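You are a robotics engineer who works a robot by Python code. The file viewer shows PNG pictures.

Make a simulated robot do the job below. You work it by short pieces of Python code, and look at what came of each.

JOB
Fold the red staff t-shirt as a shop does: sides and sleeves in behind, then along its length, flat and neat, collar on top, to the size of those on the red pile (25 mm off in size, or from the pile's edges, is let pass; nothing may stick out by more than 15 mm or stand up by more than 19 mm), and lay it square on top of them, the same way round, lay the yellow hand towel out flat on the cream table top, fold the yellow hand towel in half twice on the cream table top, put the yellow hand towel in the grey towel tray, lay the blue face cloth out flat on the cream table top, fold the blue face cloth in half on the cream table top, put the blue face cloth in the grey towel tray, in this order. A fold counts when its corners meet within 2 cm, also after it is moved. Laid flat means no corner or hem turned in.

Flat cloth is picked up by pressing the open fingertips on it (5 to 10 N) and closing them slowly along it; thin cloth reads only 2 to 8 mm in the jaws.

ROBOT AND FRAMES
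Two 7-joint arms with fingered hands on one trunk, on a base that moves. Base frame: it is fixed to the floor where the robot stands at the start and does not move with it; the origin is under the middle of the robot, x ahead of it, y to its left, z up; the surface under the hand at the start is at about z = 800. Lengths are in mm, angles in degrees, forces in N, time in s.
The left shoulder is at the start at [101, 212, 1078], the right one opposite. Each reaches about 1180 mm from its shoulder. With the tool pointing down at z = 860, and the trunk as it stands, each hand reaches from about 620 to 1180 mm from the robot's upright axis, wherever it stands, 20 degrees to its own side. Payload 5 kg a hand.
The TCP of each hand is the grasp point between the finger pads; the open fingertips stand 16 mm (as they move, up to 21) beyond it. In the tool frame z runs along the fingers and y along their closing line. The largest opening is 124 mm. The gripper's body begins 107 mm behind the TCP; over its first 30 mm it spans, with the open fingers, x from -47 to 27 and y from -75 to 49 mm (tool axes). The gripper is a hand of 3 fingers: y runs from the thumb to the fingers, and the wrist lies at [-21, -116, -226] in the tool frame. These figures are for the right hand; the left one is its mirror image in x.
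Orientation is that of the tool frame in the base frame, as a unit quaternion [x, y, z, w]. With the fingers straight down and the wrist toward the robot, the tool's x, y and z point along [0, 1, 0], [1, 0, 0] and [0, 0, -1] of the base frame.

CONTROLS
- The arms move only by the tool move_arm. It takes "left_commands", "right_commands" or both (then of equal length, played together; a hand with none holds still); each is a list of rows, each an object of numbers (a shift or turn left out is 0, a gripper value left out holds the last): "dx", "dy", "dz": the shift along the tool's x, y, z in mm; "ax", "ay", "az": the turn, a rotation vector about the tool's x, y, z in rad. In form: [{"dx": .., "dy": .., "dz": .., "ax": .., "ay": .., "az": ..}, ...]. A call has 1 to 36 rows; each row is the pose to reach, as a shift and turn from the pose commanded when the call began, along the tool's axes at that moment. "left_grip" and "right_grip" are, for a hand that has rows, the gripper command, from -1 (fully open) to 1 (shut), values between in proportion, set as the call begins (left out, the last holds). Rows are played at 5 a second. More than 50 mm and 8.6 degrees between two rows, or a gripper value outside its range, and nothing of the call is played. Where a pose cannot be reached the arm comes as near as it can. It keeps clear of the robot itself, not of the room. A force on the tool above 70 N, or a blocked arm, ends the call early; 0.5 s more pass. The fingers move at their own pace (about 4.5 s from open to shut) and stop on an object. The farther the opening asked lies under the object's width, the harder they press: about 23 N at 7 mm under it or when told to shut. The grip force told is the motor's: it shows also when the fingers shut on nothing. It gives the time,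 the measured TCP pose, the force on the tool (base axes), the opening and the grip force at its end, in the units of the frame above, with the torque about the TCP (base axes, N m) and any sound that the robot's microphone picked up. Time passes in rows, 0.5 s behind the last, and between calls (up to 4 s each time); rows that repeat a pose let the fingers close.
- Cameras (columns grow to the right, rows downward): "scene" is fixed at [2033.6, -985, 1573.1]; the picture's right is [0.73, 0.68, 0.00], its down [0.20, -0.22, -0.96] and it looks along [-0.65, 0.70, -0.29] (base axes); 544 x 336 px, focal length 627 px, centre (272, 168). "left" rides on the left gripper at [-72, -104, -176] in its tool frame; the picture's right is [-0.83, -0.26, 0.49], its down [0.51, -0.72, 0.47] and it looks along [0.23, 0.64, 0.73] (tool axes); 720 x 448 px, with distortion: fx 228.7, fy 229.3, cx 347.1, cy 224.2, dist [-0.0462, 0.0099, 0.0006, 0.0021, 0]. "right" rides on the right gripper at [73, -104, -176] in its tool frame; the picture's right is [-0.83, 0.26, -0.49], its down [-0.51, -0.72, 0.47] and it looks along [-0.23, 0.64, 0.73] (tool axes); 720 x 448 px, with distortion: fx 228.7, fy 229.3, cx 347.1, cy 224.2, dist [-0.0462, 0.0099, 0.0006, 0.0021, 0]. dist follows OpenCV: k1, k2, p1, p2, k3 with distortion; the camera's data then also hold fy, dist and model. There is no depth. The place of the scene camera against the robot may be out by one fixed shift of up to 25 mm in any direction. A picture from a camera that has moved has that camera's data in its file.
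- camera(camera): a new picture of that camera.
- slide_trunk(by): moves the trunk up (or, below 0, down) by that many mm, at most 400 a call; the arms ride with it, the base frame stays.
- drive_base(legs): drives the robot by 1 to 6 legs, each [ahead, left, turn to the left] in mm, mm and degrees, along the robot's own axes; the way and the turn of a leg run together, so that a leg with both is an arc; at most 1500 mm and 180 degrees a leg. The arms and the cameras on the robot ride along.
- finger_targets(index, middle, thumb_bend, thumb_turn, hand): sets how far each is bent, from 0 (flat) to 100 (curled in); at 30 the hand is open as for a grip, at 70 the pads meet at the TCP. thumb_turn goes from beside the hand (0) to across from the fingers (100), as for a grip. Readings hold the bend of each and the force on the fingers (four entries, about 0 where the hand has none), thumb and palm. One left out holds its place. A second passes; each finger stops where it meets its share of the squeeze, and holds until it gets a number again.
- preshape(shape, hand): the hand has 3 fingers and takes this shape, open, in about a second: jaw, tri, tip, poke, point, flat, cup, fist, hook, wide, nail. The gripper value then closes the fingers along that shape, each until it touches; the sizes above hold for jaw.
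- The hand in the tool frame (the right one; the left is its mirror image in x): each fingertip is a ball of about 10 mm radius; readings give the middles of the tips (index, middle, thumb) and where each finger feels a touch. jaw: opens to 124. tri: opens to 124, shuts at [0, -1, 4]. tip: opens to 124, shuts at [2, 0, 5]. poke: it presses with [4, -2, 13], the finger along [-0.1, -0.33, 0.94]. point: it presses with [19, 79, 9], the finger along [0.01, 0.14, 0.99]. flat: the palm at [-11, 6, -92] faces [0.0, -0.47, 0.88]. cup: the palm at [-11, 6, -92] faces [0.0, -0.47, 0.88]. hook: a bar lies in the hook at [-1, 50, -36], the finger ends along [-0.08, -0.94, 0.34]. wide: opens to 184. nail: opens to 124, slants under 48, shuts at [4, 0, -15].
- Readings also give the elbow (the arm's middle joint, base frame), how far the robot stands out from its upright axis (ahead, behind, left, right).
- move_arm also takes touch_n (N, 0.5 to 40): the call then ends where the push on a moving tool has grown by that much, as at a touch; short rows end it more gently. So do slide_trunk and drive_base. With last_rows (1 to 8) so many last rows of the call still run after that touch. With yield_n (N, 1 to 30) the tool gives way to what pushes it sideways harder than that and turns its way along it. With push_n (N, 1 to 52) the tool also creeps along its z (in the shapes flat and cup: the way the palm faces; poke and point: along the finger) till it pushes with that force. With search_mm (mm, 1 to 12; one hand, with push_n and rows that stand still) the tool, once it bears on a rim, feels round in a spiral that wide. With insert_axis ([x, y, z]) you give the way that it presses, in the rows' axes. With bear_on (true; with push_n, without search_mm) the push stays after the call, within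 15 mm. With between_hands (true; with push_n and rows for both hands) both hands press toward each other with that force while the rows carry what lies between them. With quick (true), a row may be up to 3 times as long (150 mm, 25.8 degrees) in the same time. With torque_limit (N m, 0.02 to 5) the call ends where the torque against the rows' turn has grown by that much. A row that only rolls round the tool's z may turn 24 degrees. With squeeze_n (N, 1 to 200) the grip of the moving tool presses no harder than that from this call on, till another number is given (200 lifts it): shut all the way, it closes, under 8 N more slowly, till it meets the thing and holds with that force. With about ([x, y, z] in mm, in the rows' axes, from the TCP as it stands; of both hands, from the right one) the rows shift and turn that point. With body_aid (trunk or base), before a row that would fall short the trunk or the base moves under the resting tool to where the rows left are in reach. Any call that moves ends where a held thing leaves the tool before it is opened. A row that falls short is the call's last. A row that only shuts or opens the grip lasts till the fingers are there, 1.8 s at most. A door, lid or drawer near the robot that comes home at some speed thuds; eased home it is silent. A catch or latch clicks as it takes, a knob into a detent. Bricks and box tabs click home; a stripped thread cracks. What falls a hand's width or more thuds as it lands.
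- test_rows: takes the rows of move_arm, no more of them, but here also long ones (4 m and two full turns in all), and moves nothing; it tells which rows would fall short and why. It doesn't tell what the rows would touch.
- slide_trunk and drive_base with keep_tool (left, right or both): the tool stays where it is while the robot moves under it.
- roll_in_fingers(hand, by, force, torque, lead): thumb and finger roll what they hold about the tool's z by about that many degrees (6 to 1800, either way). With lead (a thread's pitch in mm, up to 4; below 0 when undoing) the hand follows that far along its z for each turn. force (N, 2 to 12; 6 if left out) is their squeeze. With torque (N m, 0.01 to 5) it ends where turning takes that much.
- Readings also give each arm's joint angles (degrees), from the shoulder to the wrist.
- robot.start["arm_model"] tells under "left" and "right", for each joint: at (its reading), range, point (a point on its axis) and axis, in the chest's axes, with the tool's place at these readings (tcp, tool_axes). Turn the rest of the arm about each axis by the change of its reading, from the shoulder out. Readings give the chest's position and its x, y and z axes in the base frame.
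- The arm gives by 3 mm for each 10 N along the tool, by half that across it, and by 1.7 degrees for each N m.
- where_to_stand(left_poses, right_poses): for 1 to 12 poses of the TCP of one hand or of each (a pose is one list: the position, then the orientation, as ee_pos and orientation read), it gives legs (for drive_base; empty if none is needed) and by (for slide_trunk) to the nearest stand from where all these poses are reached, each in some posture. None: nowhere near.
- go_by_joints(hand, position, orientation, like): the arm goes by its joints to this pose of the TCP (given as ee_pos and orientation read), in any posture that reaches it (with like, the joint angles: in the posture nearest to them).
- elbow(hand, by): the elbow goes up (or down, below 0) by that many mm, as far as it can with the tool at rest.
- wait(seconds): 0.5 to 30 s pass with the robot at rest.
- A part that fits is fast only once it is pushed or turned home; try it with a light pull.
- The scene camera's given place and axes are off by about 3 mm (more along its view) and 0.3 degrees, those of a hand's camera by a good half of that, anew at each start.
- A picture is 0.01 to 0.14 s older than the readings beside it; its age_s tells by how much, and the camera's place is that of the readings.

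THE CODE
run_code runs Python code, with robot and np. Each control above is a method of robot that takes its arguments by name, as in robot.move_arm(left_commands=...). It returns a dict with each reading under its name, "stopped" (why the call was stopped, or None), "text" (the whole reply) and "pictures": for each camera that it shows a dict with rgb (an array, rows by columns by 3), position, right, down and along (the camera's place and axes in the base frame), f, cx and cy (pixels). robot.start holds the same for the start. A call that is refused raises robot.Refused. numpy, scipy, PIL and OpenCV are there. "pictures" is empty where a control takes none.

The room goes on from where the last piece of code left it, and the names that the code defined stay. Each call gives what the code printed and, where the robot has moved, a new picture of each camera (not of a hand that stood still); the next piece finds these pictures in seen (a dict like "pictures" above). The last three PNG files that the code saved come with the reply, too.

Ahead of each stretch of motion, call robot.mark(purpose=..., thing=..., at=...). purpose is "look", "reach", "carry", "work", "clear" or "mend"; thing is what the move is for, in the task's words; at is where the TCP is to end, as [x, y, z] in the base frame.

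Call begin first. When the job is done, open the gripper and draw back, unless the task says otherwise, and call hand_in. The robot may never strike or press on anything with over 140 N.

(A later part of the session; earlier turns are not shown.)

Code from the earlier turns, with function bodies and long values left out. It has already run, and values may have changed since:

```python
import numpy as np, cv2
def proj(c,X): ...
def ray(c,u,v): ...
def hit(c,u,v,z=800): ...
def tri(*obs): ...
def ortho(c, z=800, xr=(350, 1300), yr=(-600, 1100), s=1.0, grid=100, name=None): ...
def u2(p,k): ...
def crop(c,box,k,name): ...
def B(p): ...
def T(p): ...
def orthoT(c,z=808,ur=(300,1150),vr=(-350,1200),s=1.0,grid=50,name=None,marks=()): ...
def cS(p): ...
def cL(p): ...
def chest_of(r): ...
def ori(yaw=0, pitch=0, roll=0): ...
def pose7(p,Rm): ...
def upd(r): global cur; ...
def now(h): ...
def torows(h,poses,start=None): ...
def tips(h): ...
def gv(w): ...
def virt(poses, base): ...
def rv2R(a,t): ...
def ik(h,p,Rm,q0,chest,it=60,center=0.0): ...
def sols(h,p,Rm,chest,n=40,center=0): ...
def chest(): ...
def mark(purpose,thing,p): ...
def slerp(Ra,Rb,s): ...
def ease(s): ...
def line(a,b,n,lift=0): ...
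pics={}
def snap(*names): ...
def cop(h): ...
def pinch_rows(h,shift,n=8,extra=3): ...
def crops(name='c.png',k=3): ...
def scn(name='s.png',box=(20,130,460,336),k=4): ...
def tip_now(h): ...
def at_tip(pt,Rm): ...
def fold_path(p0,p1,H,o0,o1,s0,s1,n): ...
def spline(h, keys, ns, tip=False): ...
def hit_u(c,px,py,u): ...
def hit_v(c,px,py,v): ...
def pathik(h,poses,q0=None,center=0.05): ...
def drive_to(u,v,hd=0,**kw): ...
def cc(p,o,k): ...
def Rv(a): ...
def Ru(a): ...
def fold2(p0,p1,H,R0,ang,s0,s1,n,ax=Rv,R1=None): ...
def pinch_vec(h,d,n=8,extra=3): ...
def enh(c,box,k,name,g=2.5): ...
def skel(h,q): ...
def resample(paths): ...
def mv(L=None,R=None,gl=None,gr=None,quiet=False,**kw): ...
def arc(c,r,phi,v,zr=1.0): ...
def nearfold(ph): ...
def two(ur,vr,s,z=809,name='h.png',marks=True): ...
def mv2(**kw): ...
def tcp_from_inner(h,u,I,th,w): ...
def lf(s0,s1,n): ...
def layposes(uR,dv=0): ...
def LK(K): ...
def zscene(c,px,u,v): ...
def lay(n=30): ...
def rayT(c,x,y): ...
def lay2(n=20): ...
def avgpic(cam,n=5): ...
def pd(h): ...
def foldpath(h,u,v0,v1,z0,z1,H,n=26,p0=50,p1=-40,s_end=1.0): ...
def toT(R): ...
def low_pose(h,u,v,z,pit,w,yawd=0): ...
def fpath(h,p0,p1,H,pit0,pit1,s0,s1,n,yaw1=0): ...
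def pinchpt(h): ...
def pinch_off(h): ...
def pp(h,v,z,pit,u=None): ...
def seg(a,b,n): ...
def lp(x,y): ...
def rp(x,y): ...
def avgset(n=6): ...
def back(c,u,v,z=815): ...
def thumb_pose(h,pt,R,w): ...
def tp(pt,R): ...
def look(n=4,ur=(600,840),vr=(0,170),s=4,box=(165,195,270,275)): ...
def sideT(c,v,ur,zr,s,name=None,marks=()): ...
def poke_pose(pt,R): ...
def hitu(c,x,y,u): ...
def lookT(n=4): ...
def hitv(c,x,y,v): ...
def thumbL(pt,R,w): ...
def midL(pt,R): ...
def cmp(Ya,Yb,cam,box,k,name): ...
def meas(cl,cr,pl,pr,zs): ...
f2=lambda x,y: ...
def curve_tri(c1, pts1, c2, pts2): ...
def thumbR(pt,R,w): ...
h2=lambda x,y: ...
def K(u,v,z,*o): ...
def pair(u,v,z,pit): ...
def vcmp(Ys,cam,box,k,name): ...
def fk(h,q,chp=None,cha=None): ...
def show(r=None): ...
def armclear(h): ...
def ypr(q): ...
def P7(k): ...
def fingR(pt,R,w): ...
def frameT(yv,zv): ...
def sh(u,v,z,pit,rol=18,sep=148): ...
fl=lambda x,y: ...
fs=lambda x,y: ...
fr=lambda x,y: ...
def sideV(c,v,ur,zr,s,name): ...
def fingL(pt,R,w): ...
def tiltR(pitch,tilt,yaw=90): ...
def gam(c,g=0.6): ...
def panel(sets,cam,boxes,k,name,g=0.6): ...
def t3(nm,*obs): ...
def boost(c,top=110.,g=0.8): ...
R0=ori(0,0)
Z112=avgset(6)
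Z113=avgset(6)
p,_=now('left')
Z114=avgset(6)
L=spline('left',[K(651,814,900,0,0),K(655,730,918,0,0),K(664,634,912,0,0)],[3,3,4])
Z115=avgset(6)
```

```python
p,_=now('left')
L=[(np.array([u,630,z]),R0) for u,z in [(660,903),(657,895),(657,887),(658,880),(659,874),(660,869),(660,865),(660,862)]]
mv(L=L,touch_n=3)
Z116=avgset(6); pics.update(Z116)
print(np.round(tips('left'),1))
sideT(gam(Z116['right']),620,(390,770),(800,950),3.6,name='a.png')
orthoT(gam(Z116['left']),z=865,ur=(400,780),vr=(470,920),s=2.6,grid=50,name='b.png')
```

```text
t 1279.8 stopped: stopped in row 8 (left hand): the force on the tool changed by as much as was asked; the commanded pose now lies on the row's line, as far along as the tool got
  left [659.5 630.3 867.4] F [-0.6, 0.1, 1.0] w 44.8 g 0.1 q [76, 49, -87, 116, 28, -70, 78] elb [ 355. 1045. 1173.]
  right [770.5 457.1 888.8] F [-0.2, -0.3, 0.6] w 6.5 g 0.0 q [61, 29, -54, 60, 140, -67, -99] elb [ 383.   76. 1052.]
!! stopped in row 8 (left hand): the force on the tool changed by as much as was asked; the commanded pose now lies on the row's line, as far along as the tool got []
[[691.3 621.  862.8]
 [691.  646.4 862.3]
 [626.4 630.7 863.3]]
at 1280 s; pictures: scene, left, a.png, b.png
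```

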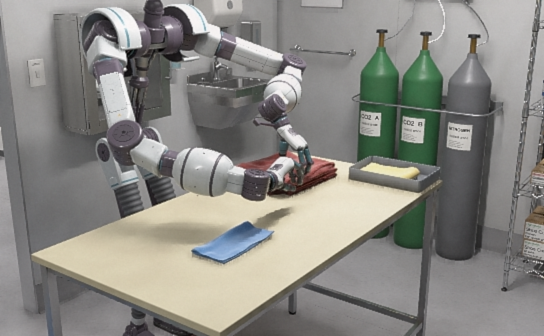

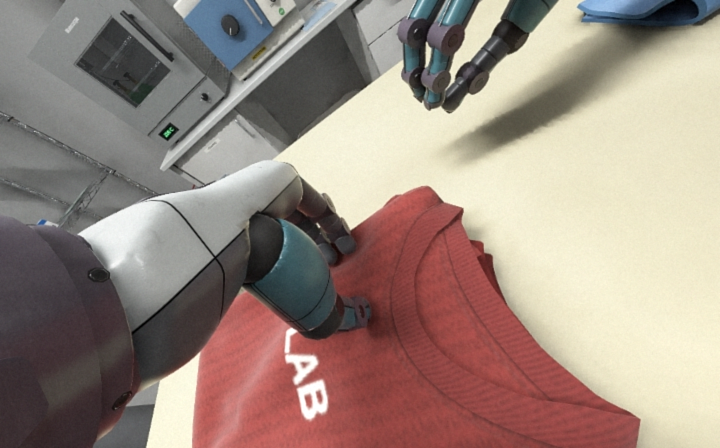

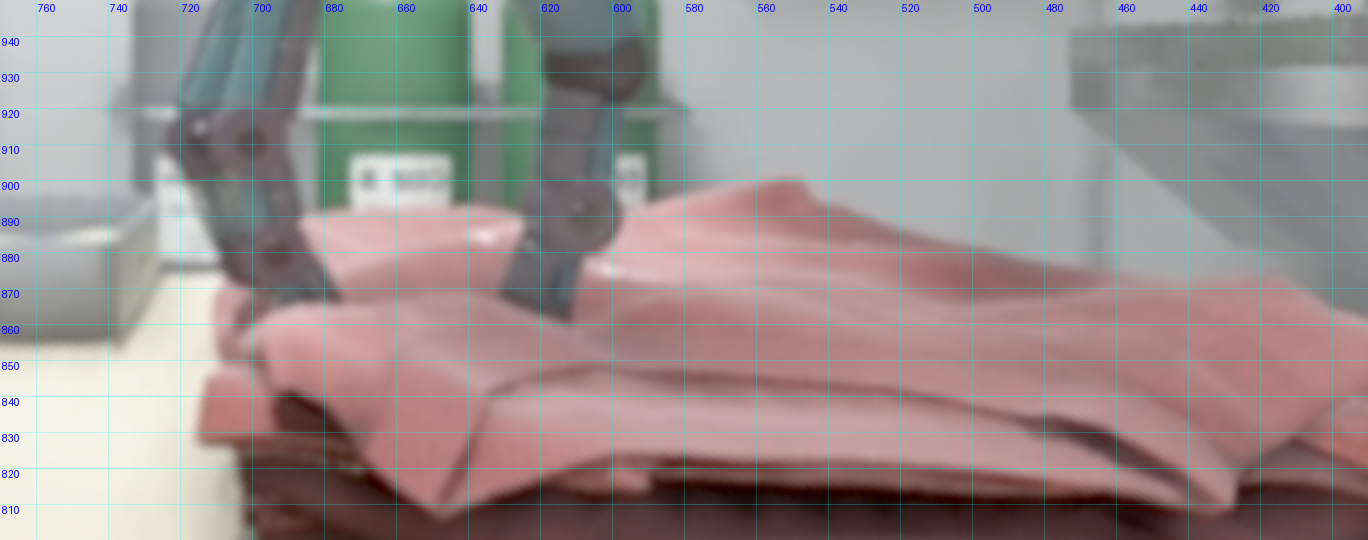

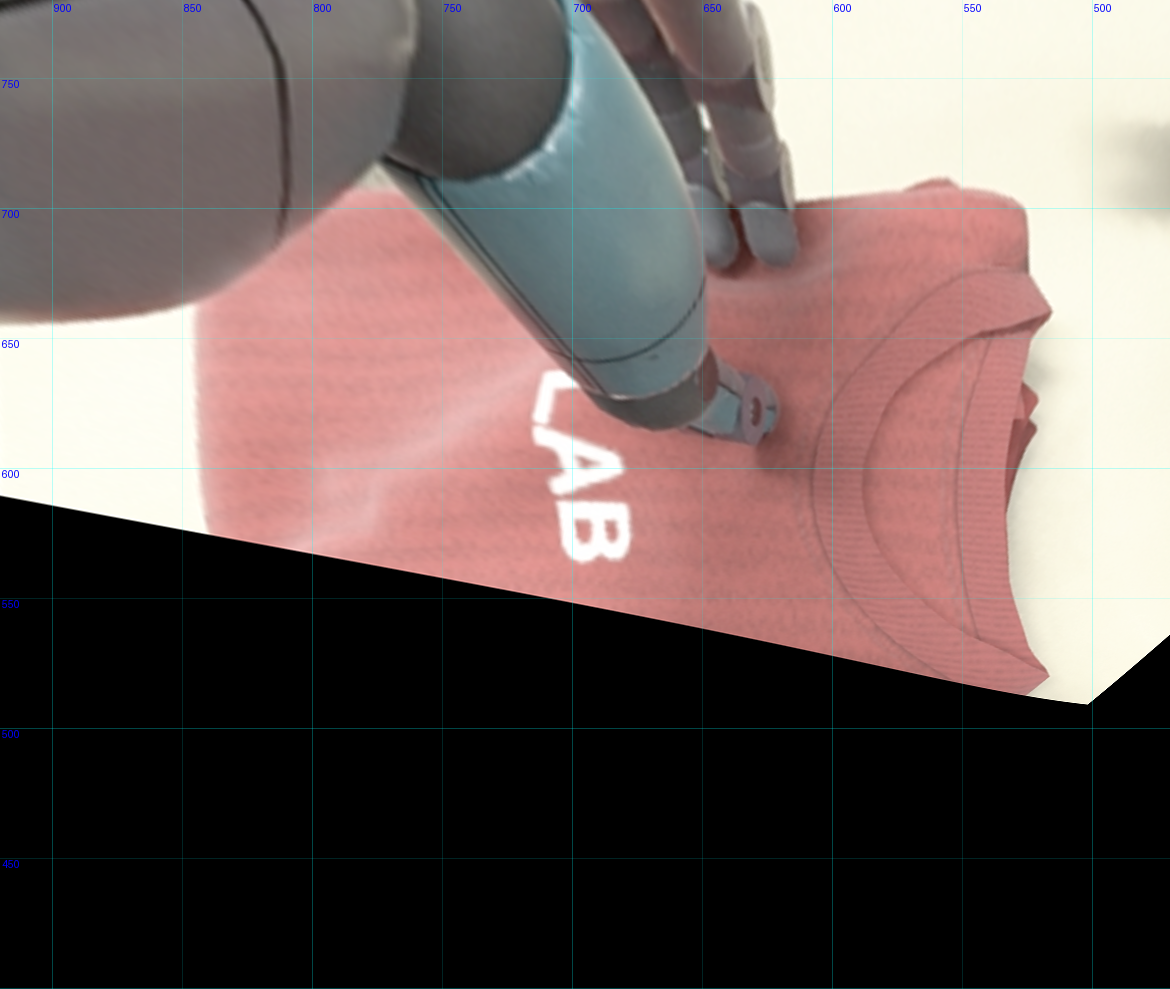

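```python
for yaw in (-40,-60,-80):
    L=spline('left',[K(659,631,905,0,0),K(580,720,935,yaw/2,0),K(496,792,915,yaw,0)],[3,6,6])
    L2=L+[K(496,792,868,yaw,0),K(492,812,868,yaw,0)]
    print(yaw,robot.test_rows(left_commands=torows('left',L2))['text'][:150])
```

```text
-40 every row is in reach
left fingertips at the last pose, as now bent (base frame): [[408.0, 843.0, 861.0], [422.0, 863.0, 861.0], [359.0, 885.0, 862.0]
-60 every row is in reach
left fingertips at the last pose, as now bent (base frame): [[398.0, 837.0, 861.0], [419.0, 851.0, 861.0], [367.0, 893.0, 862.0]
-80 every row is in reach
left fingertips at the last pose, as now bent (base frame): [[387.0, 835.0, 861.0], [412.0, 841.0, 861.0], [377.0, 899.0, 862.0]
at 1280 s; pictures: scene
```

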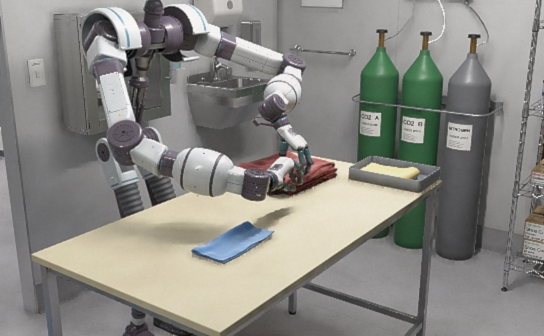

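```python
L=spline('left',[K(659,631,905,0,0),K(580,720,935,-35,0),K(496,792,920,-70,0)],[3,6,6])
mark('mend','red staff t-shirt',np.array([496,792,868]))
mv(L=L,gl=gv(26))
print(armclear('left'))
Z117=avgset(6); pics.update(Z117)
print(np.round(tips('left'),1))
sideT(gam(Z117['right']),620,(360,770),(800,950),3.4,name='a.png')
orthoT(gam(Z117['left']),z=865,ur=(380,780),vr=(470,920),s=2.6,grid=50,name='b.png')
crop(Z117['scene'],(205,115,365,215),7,'c.png')
```

```text
t 1283.4 stopped: None
  left [496.3 791.8 918.4] F [0.2, 0.1, -1.1] w 27.9 g 0.0 q [83, 81, -93, 123, 98, -39, -41] elb [ 156. 1174. 1297.]
  right [770.6 457.  888.8] F [-0.1, -0.3, 0.7] w 6.5 g 0.1 q [61, 29, -54, 60, 140, -67, -99] elb [ 383.   76. 1052.]
[([156.0, 1173.0], 1237), ([269.0, 1081.0], 1171), ([333.0, 1028.0], 1141), ([388.0, 983.0], 1121), ([477.0, 909.0], 1088)]
[[495.3 766.5 914.6]
 [517.5 775.1 913.1]
 [488.  813.7 914.9]]
at 1283 s; pictures: scene, left, a.png, b.png, c.png
```

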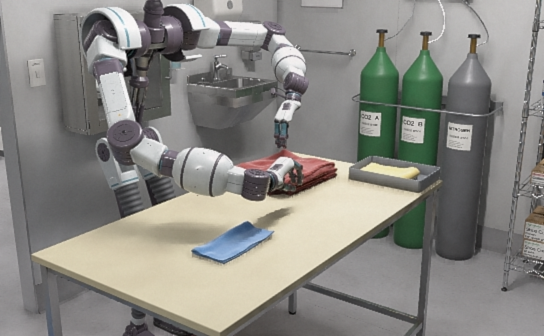

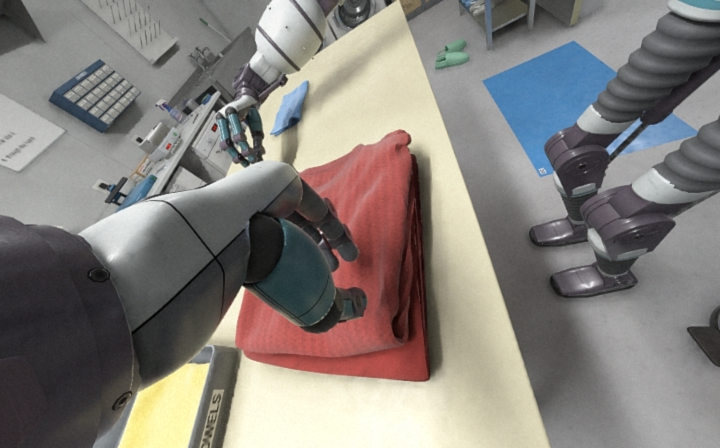

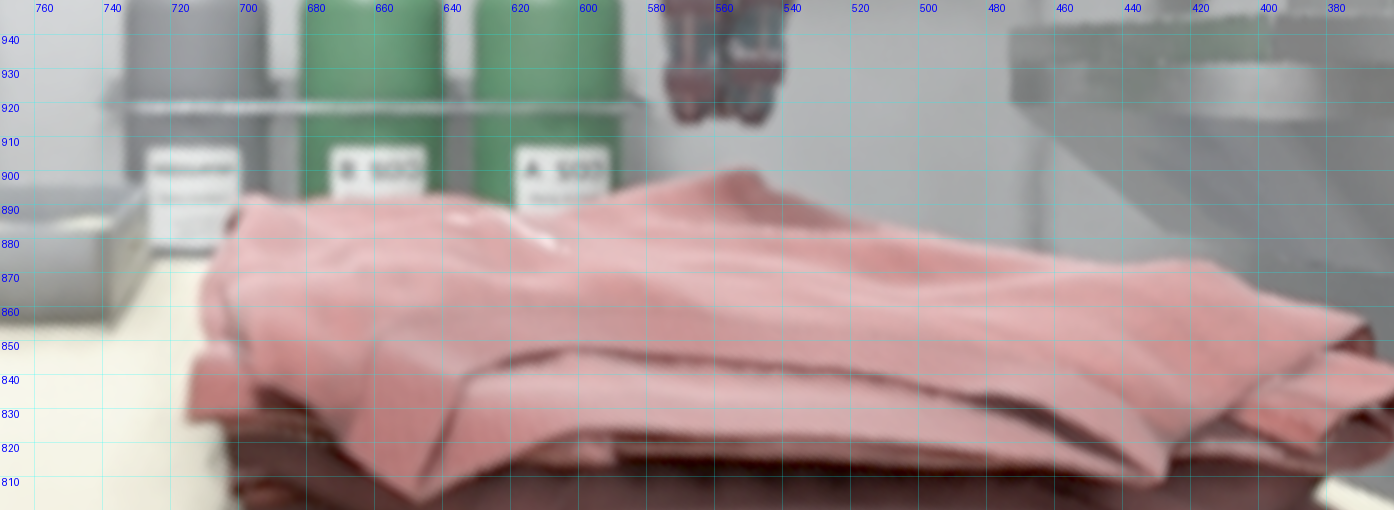

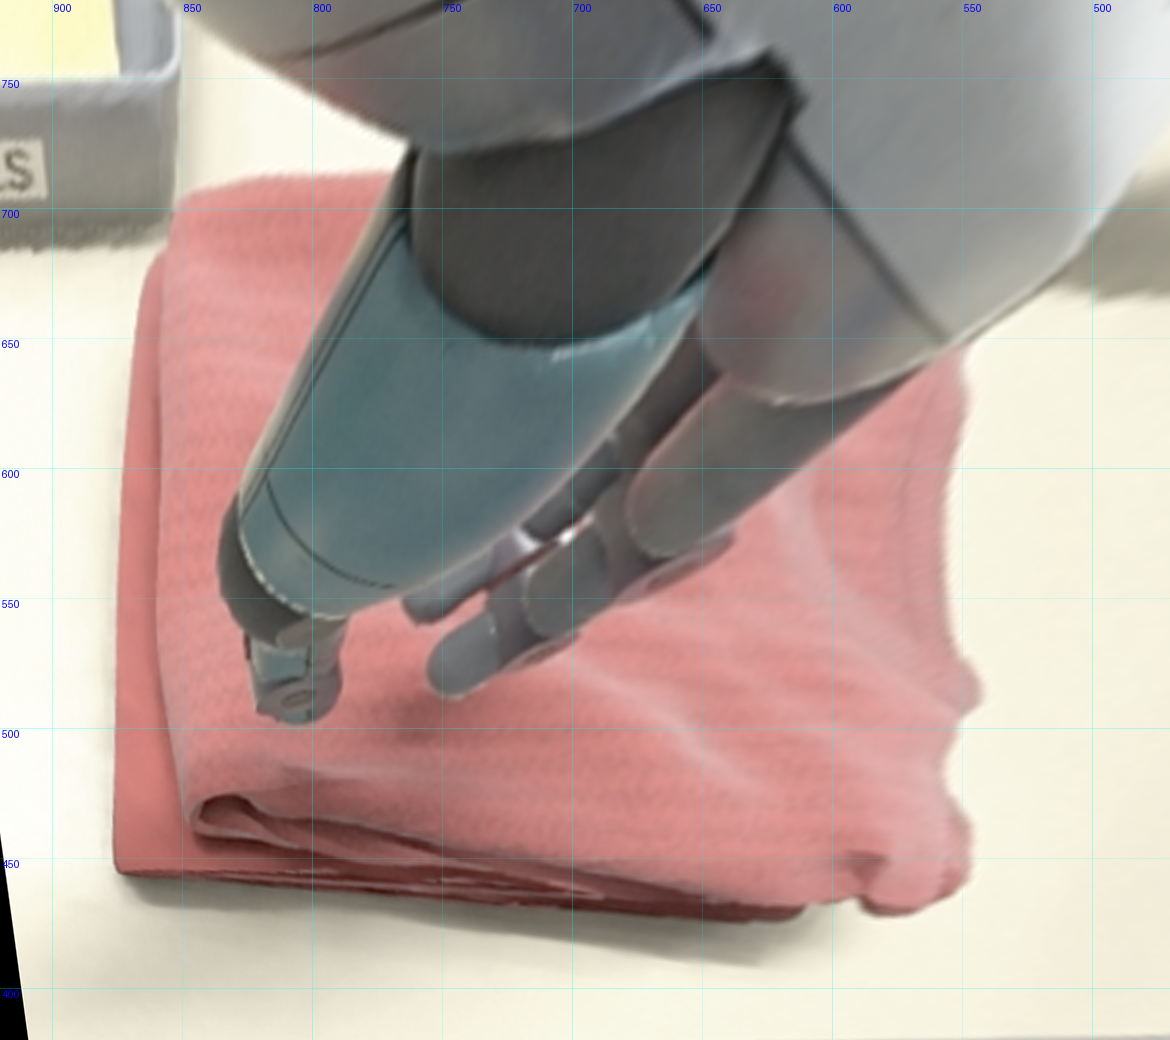

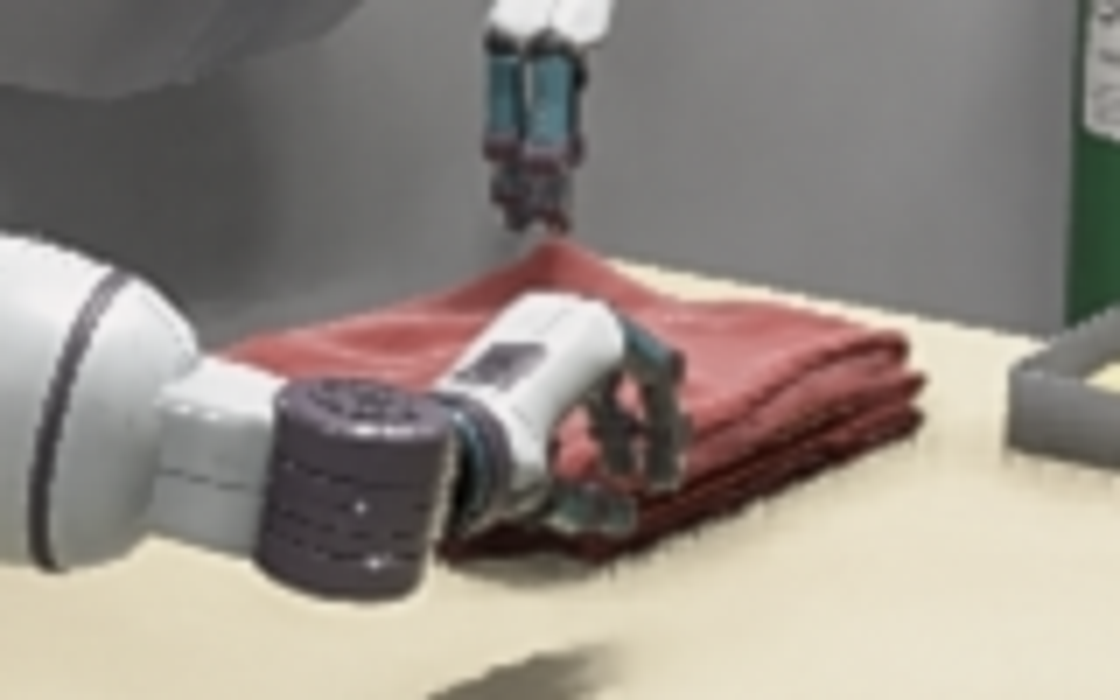

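```python
R70=ori(-70,0)
p,_=now('left')
L=[(np.array([u,v,z]),R70) for u,v,z in [(492,793,908),(490,794,898),(489,795,889),(488,797,881),(487,799,874),(486,801,869),(486,801,865)]]
mv(L=L,touch_n=1.8)
p,_=now('left')
mv(L=seg((p,R70),p+np.array([-6,11,0]),4),touch_n=4)
Z118=avgset(6); pics.update(Z118)
print(np.round(tips('left'),1))
sideT(gam(Z118['right']),620,(360,770),(800,950),3.4,name='a.png')
orthoT(gam(Z118['left']),z=858,ur=(380,780),vr=(470,920),s=2.6,grid=50,name='b.png')
crop(Z118['scene'],(205,115,365,215),7,'c.png')
```

```text
t 1286.5 stopped: stopped in row 7 (left hand): the force on the tool changed by as much as was asked; the commanded pose now lies on the row's line, as far along as the tool got
  left [486.  800.3 867.4] F [0.7, -0.3, 0.5] w 25.3 g 0.1 q [79, 80, -95, 120, 96, -34, -43] elb [ 158. 1172. 1285.]
  right [770.5 457.  888.7] F [0.0, -0.5, 0.7] w 6.5 g 0.1 q [61, 29, -54, 60, 140, -67, -99] elb [ 383.   76. 1052.]
!! stopped in row 7 (left hand): the force on the tool changed by as much as was asked; the commanded pose now lies on the row's line, as far along as the tool got []
t 1287.8 stopped: None
  left [480.4 811.8 867.7] F [1.1, -1.0, 0.5] w 26.2 g 0.0 q [78, 82, -94, 120, 98, -35, -45] elb [ 149. 1174. 1289.]
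  right [770.6 456.9 888.7] F [0.1, -0.5, 0.6] w 6.5 g 0.1 q [61, 29, -54, 60, 140, -67, -99] elb [ 383.   76. 1052.]
[[479.5 787.2 862. ]
 [501.8 795.3 862.1]
 [472.2 834.7 865.1]]
at 1289 s; pictures: scene, left, a.png, b.png, c.png
```

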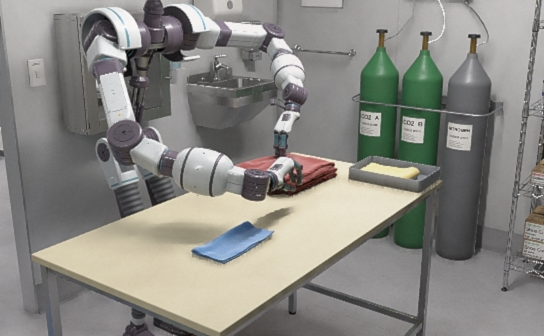

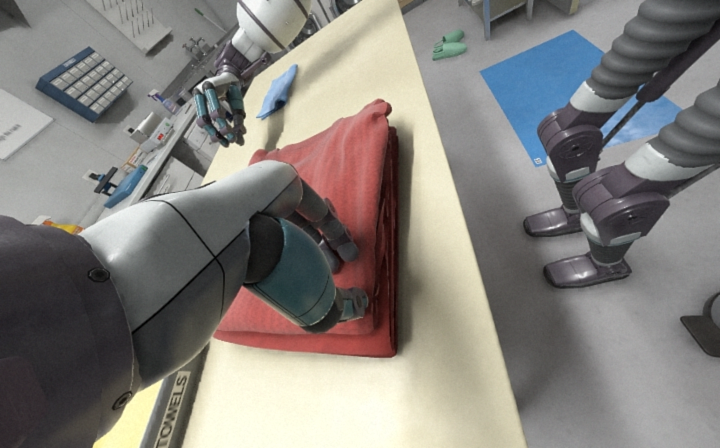

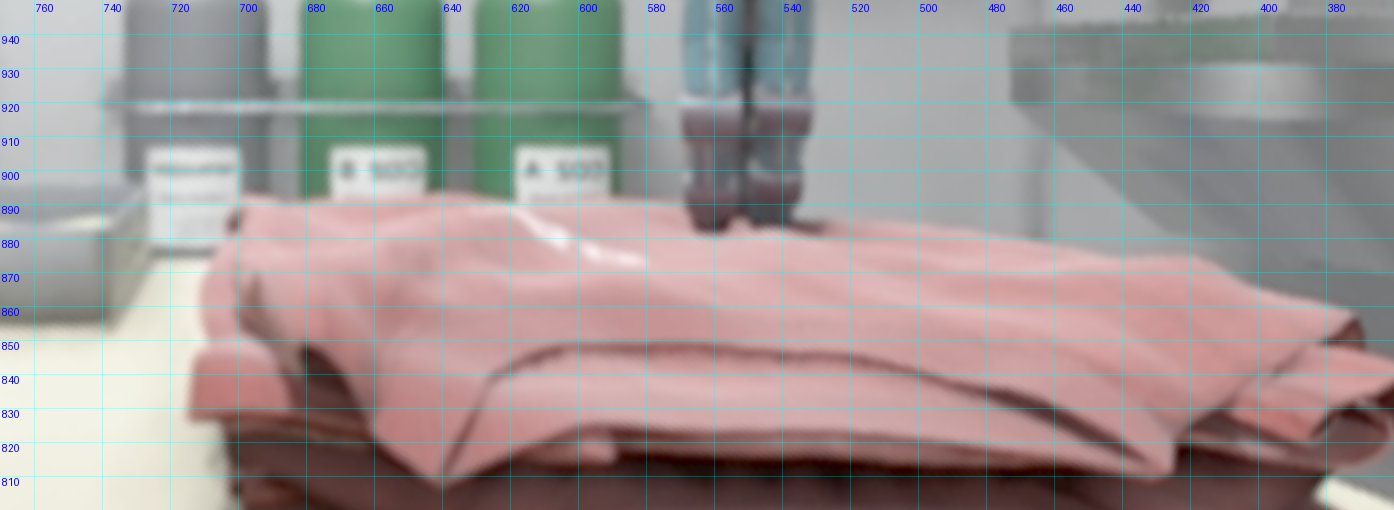

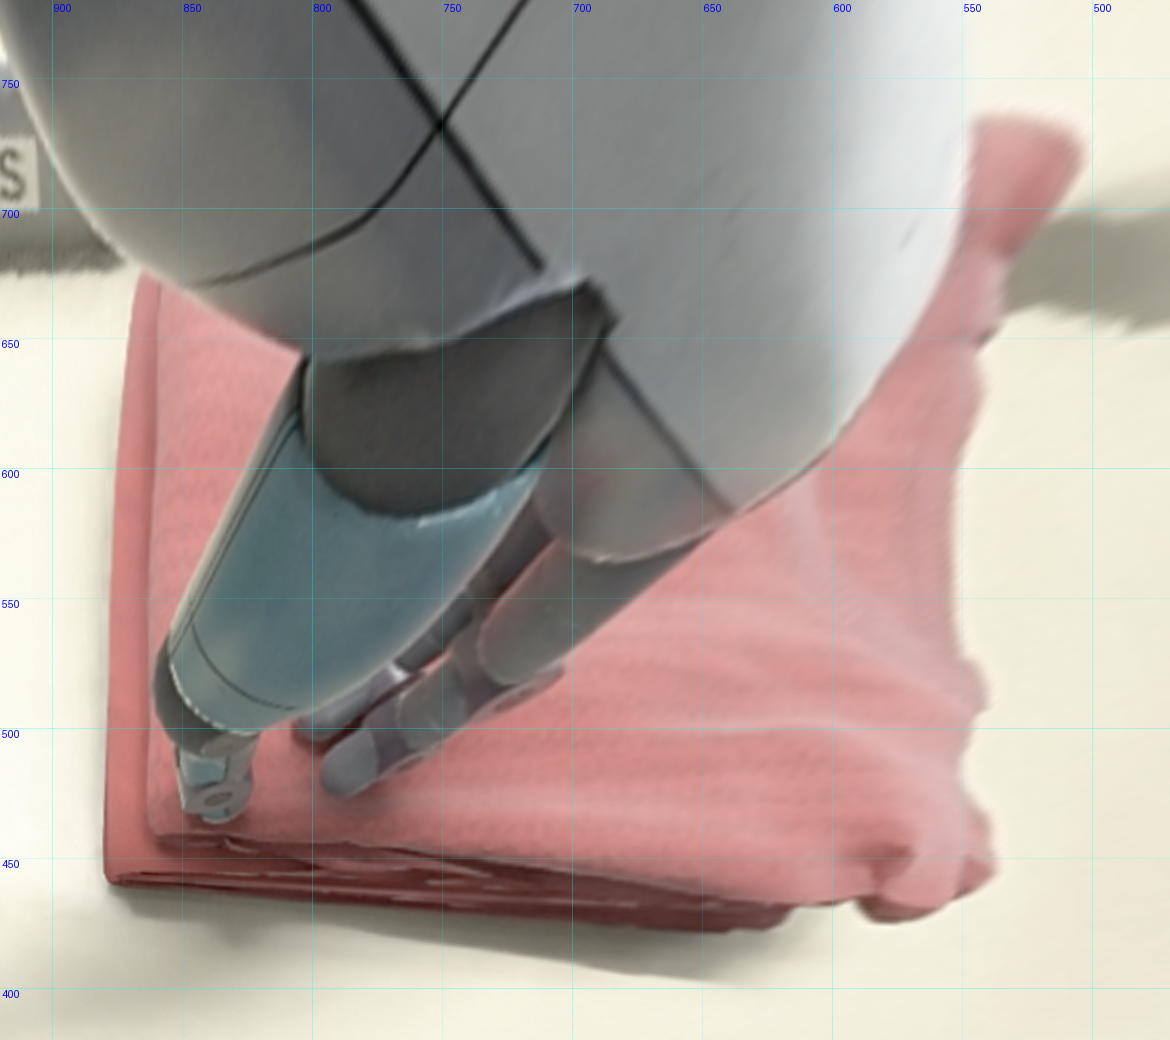

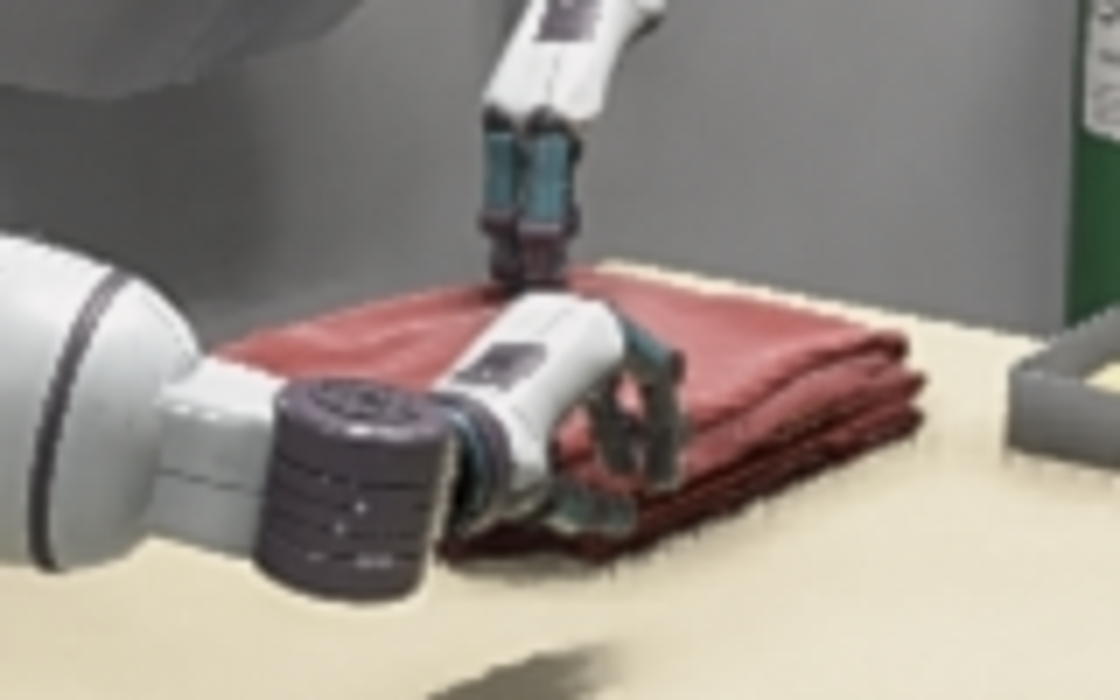

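```python
p,_=now('left')
L=seg((p,R70),p+np.array([0,0,12]),3)+spline('left',[(p+np.array([0,0,30]),R70),K(520,760,990,-65,0)],[2,5])[2:]
print([l[0].round(0).tolist() for l in L])
assert robot.test_rows(left_commands=torows('left',L))['text'].startswith('every')
mark('clear','red staff t-shirt',L[-1][0])
mv(L=L)
Z119=avgset(6); pics.update(Z119)
sideT(gam(Z119['right']),620,(360,770),(800,950),3.4,name='a.png')
orthoT(gam(Z119['left']),z=858,ur=(380,780),vr=(470,920),s=2.6,grid=50,name='b.png')
crop(Z119['scene'],(205,115,365,215),7,'c.png')
```

```text
[[480.0, 812.0, 871.0], [480.0, 812.0, 876.0], [480.0, 812.0, 880.0], [485.0, 806.0, 918.0], [494.0, 794.0, 942.0], [506.0, 778.0, 965.0], [516.0, 765.0, 983.0], [520.0, 760.0, 990.0]]
t 1292.0 stopped: None
  left [519.3 759.9 989.7] F [0.1, 0.0, -1.1] w 25.5 g 0.1 q [85, 80, -85, 126, 93, -45, -25] elb [ 172. 1170. 1300.]
  right [770.7 457.1 888.7] F [0.0, -0.4, 0.9] w 6.5 g 0.2 q [61, 29, -54, 60, 140, -67, -99] elb [ 383.   76. 1052.]
at 1292 s; pictures: scene, left, a.png, b.png, c.png
```

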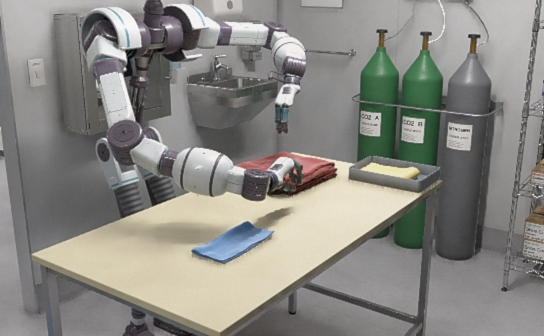

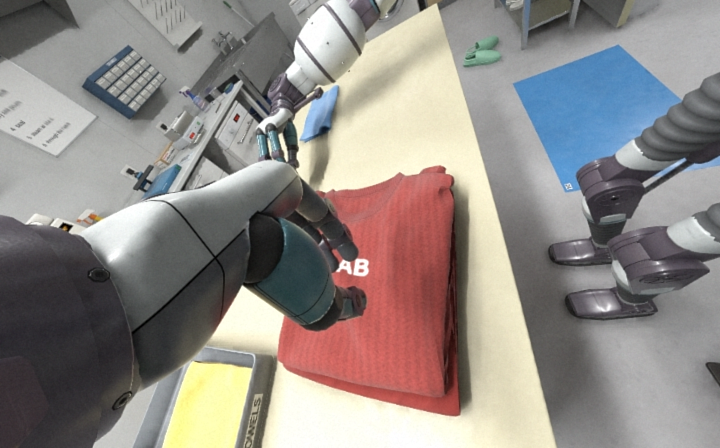

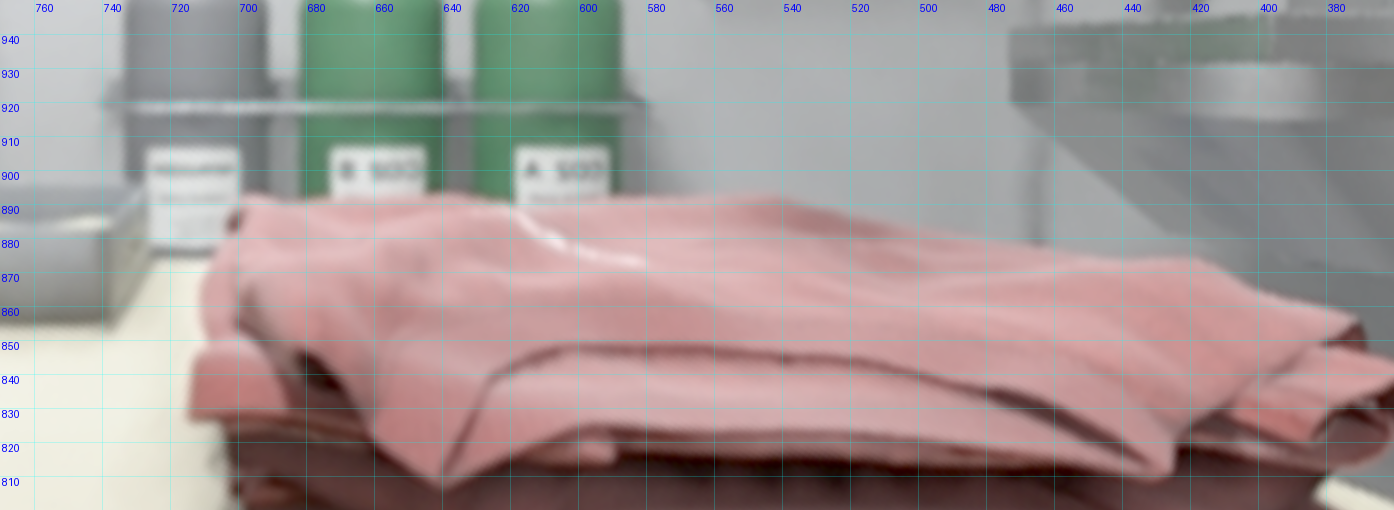

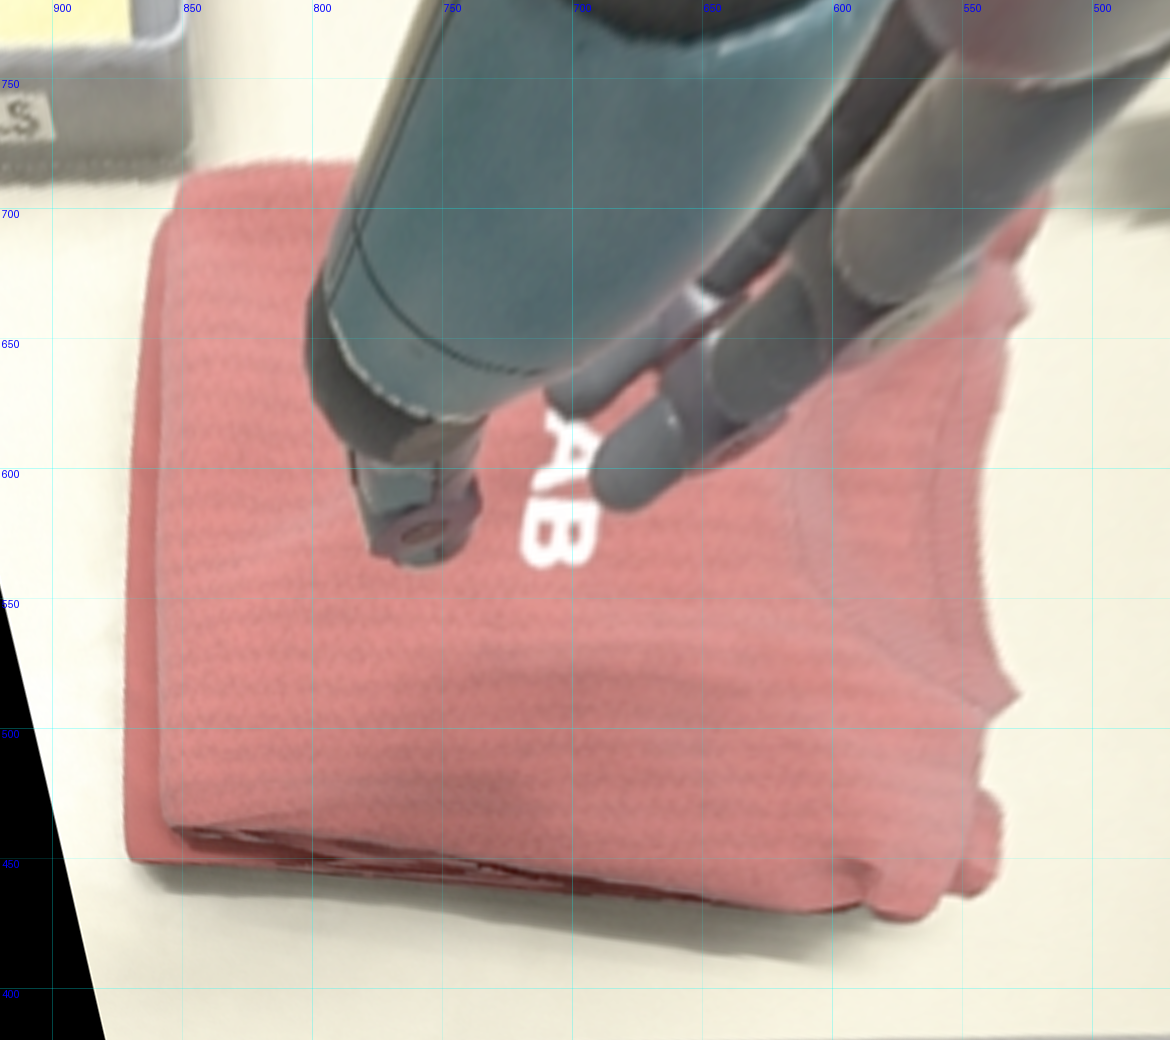

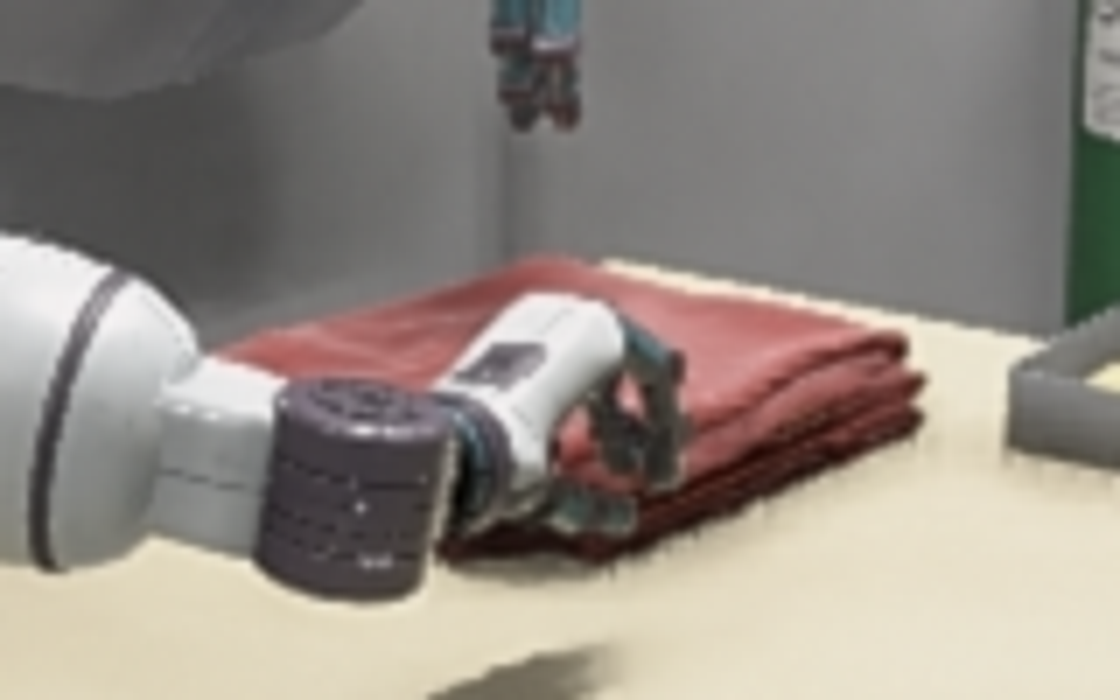

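```python
L=spline('left',[K(640,680,1020,-72,0),K(740,600,1040,-80,0)],[5,5])
assert robot.test_rows(left_commands=torows('left',L))['text'].startswith('every')
mark('reach','blue face cloth',np.array([812,180,825]))
mv(L=L)
print(armclear('left'))
Z120=avgset(8); pics.update(Z120)
sideT(gam(Z120['right']),540,(560,740),(815,915),7,name='a.png')
orthoT(gam(Z120['left']),z=858,ur=(380,780),vr=(470,920),s=2.6,grid=50,name='b.png')
```

```text
t 1294.5 stopped: None
  left [ 739.5  599.8 1041. ] F [0.0, 0.0, -1.1] w 25.5 g 0.1 q [95, 45, -84, 93, 105, -59, -39] elb [ 416. 1019. 1276.]
  right [771.  457.  889.5] F [0.1, -0.3, 0.9] w 6.5 g 0.1 q [61, 29, -54, 60, 140, -67, -99] elb [ 382.   76. 1053.]
[([416.0, 1019.0], 1216), ([530.0, 913.0], 1201), ([595.0, 853.0], 1199), ([650.0, 802.0], 1205), ([741.0, 717.0], 1212)]
at 1294 s; pictures: scene, left, a.png, b.png
```

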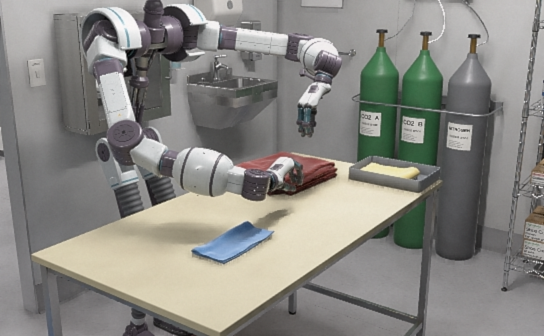

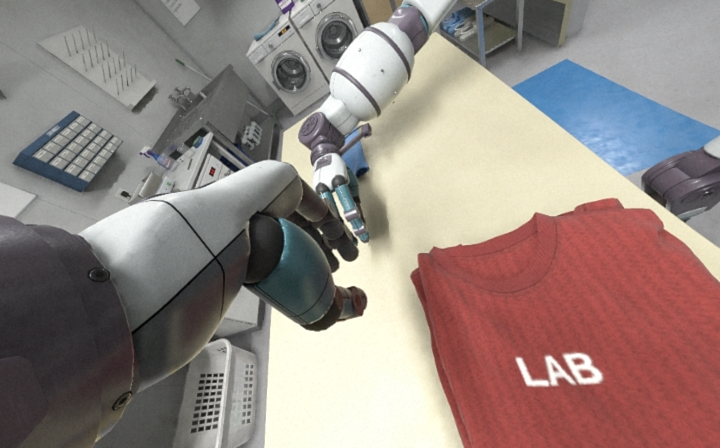

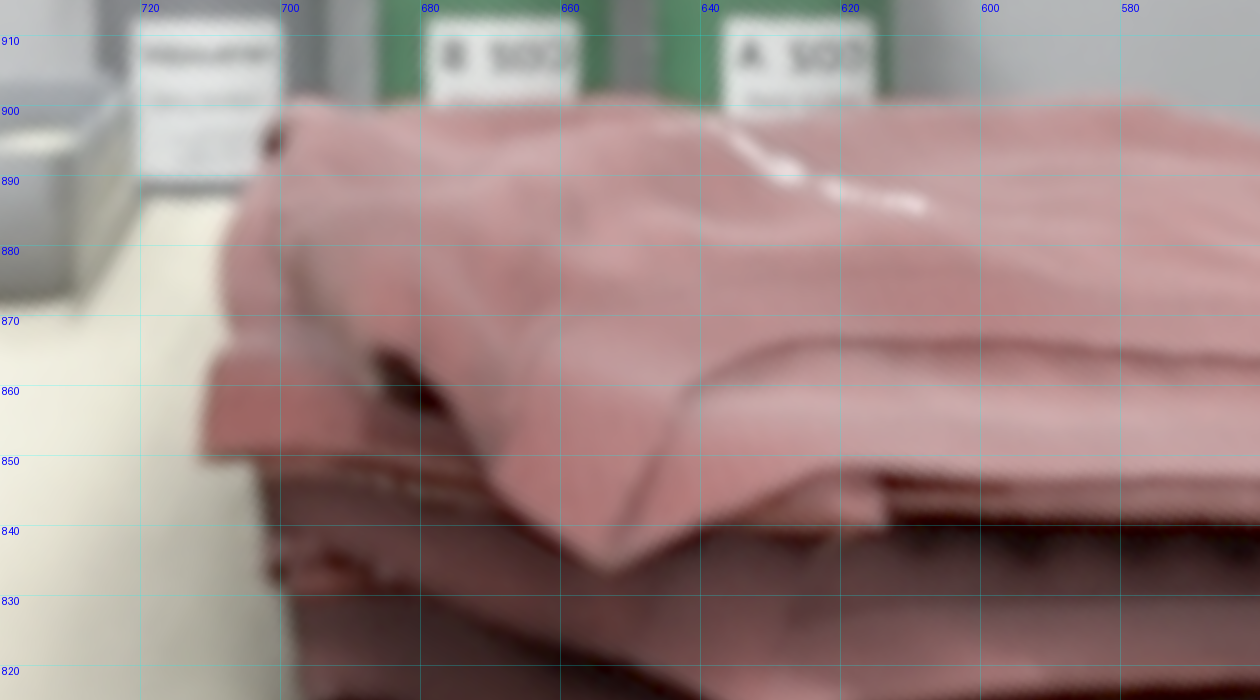

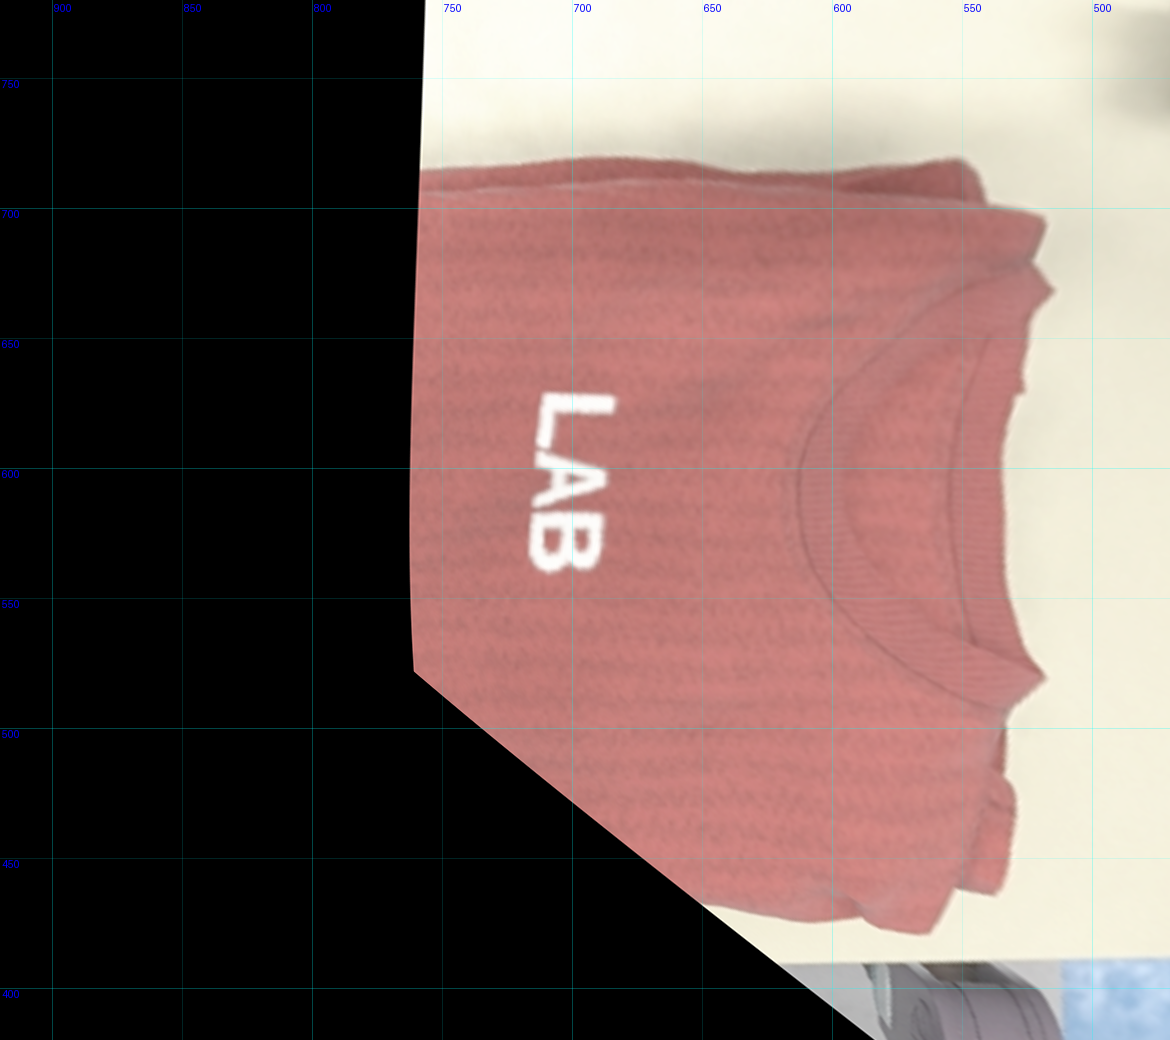

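```python
R80=ori(-75,0)
L=spline('left',[K(690,740,960,-77,0),K(660,797,892,-75,0)],[5,5])
assert robot.test_rows(left_commands=torows('left',L))['text'].startswith('every')
mark('mend','red staff t-shirt',np.array([666,812,868]))
mv(L=L)
print(armclear('left'))
p,_=now('left')
mv(L=seg((p,R80),np.array([660,798,864.]),6),touch_n=1.7)
p,_=now('left')
mv(L=seg((p,R80),p+np.array([6,15,0]),5),touch_n=4)
Z121=avgset(6); pics.update(Z121)
print(np.round(tips('left'),1))
sideT(gam(Z121['right']),620,(360,770),(800,950),3.4,name='a.png')
orthoT(gam(Z121['left']),z=858,ur=(380,780),vr=(470,920),s=2.6,grid=50,name='b.png')
crop(Z121['scene'],(205,115,365,215),7,'c.png')
```

```text
t 1296.7 stopped: None
  left [660.  797.3 890.7] F [0.0, -0.2, -1.0] w 25.5 g 0.1 q [81, 64, -84, 96, 109, -49, -57] elb [ 277. 1120. 1241.]
  right [770.6 456.8 888.8] F [0.1, -0.1, 0.7] w 6.5 g 0.0 q [61, 29, -54, 60, 140, -67, -99] elb [ 382.   76. 1053.]
[([278.0, 1120.0], 1182), ([408.0, 1049.0], 1126), ([483.0, 1008.0], 1101), ([546.0, 973.0], 1086), ([650.0, 915.0], 1061)]
t 1298.7 stopped: stopped in row 6 (left hand): the force on the tool changed by as much as was asked; the commanded pose now lies on the row's line, as far along as the tool got
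  left [660.2 797.9 867.6] F [0.5, 0.2, 0.9] w 25.8 g 0.1 q [79, 63, -84, 95, 108, -48, -58] elb [ 280. 1117. 1231.]
  right [770.5 457.  888.7] F [0.2, -0.2, 0.6] w 6.5 g 0.0 q [61, 29, -54, 60, 140, -67, -99] elb [ 382.   76. 1053.]
!! stopped in row 6 (left hand): the force on the tool changed by as much as was asked; the commanded pose now lies on the row's line, as far along as the tool got []
t 1300.0 stopped: None
  left [666.2 812.4 867.3] F [-0.2, -1.3, 0.2] w 26.2 g 0.0 q [78, 63, -84, 93, 110, -50, -61] elb [ 281. 1115. 1230.]
  right [770.5 456.8 888.9] F [0.0, -0.2, 0.8] w 6.5 g 0.0 q [61, 29, -54, 60, 140, -67, -99] elb [ 382.   76. 1053.]
[[662.8 788.  861.5]
 [686.9 793.6 862.7]
 [659.9 835.9 863.2]]
at 1300 s; pictures: scene, left, a.png, b.png, c.png
```

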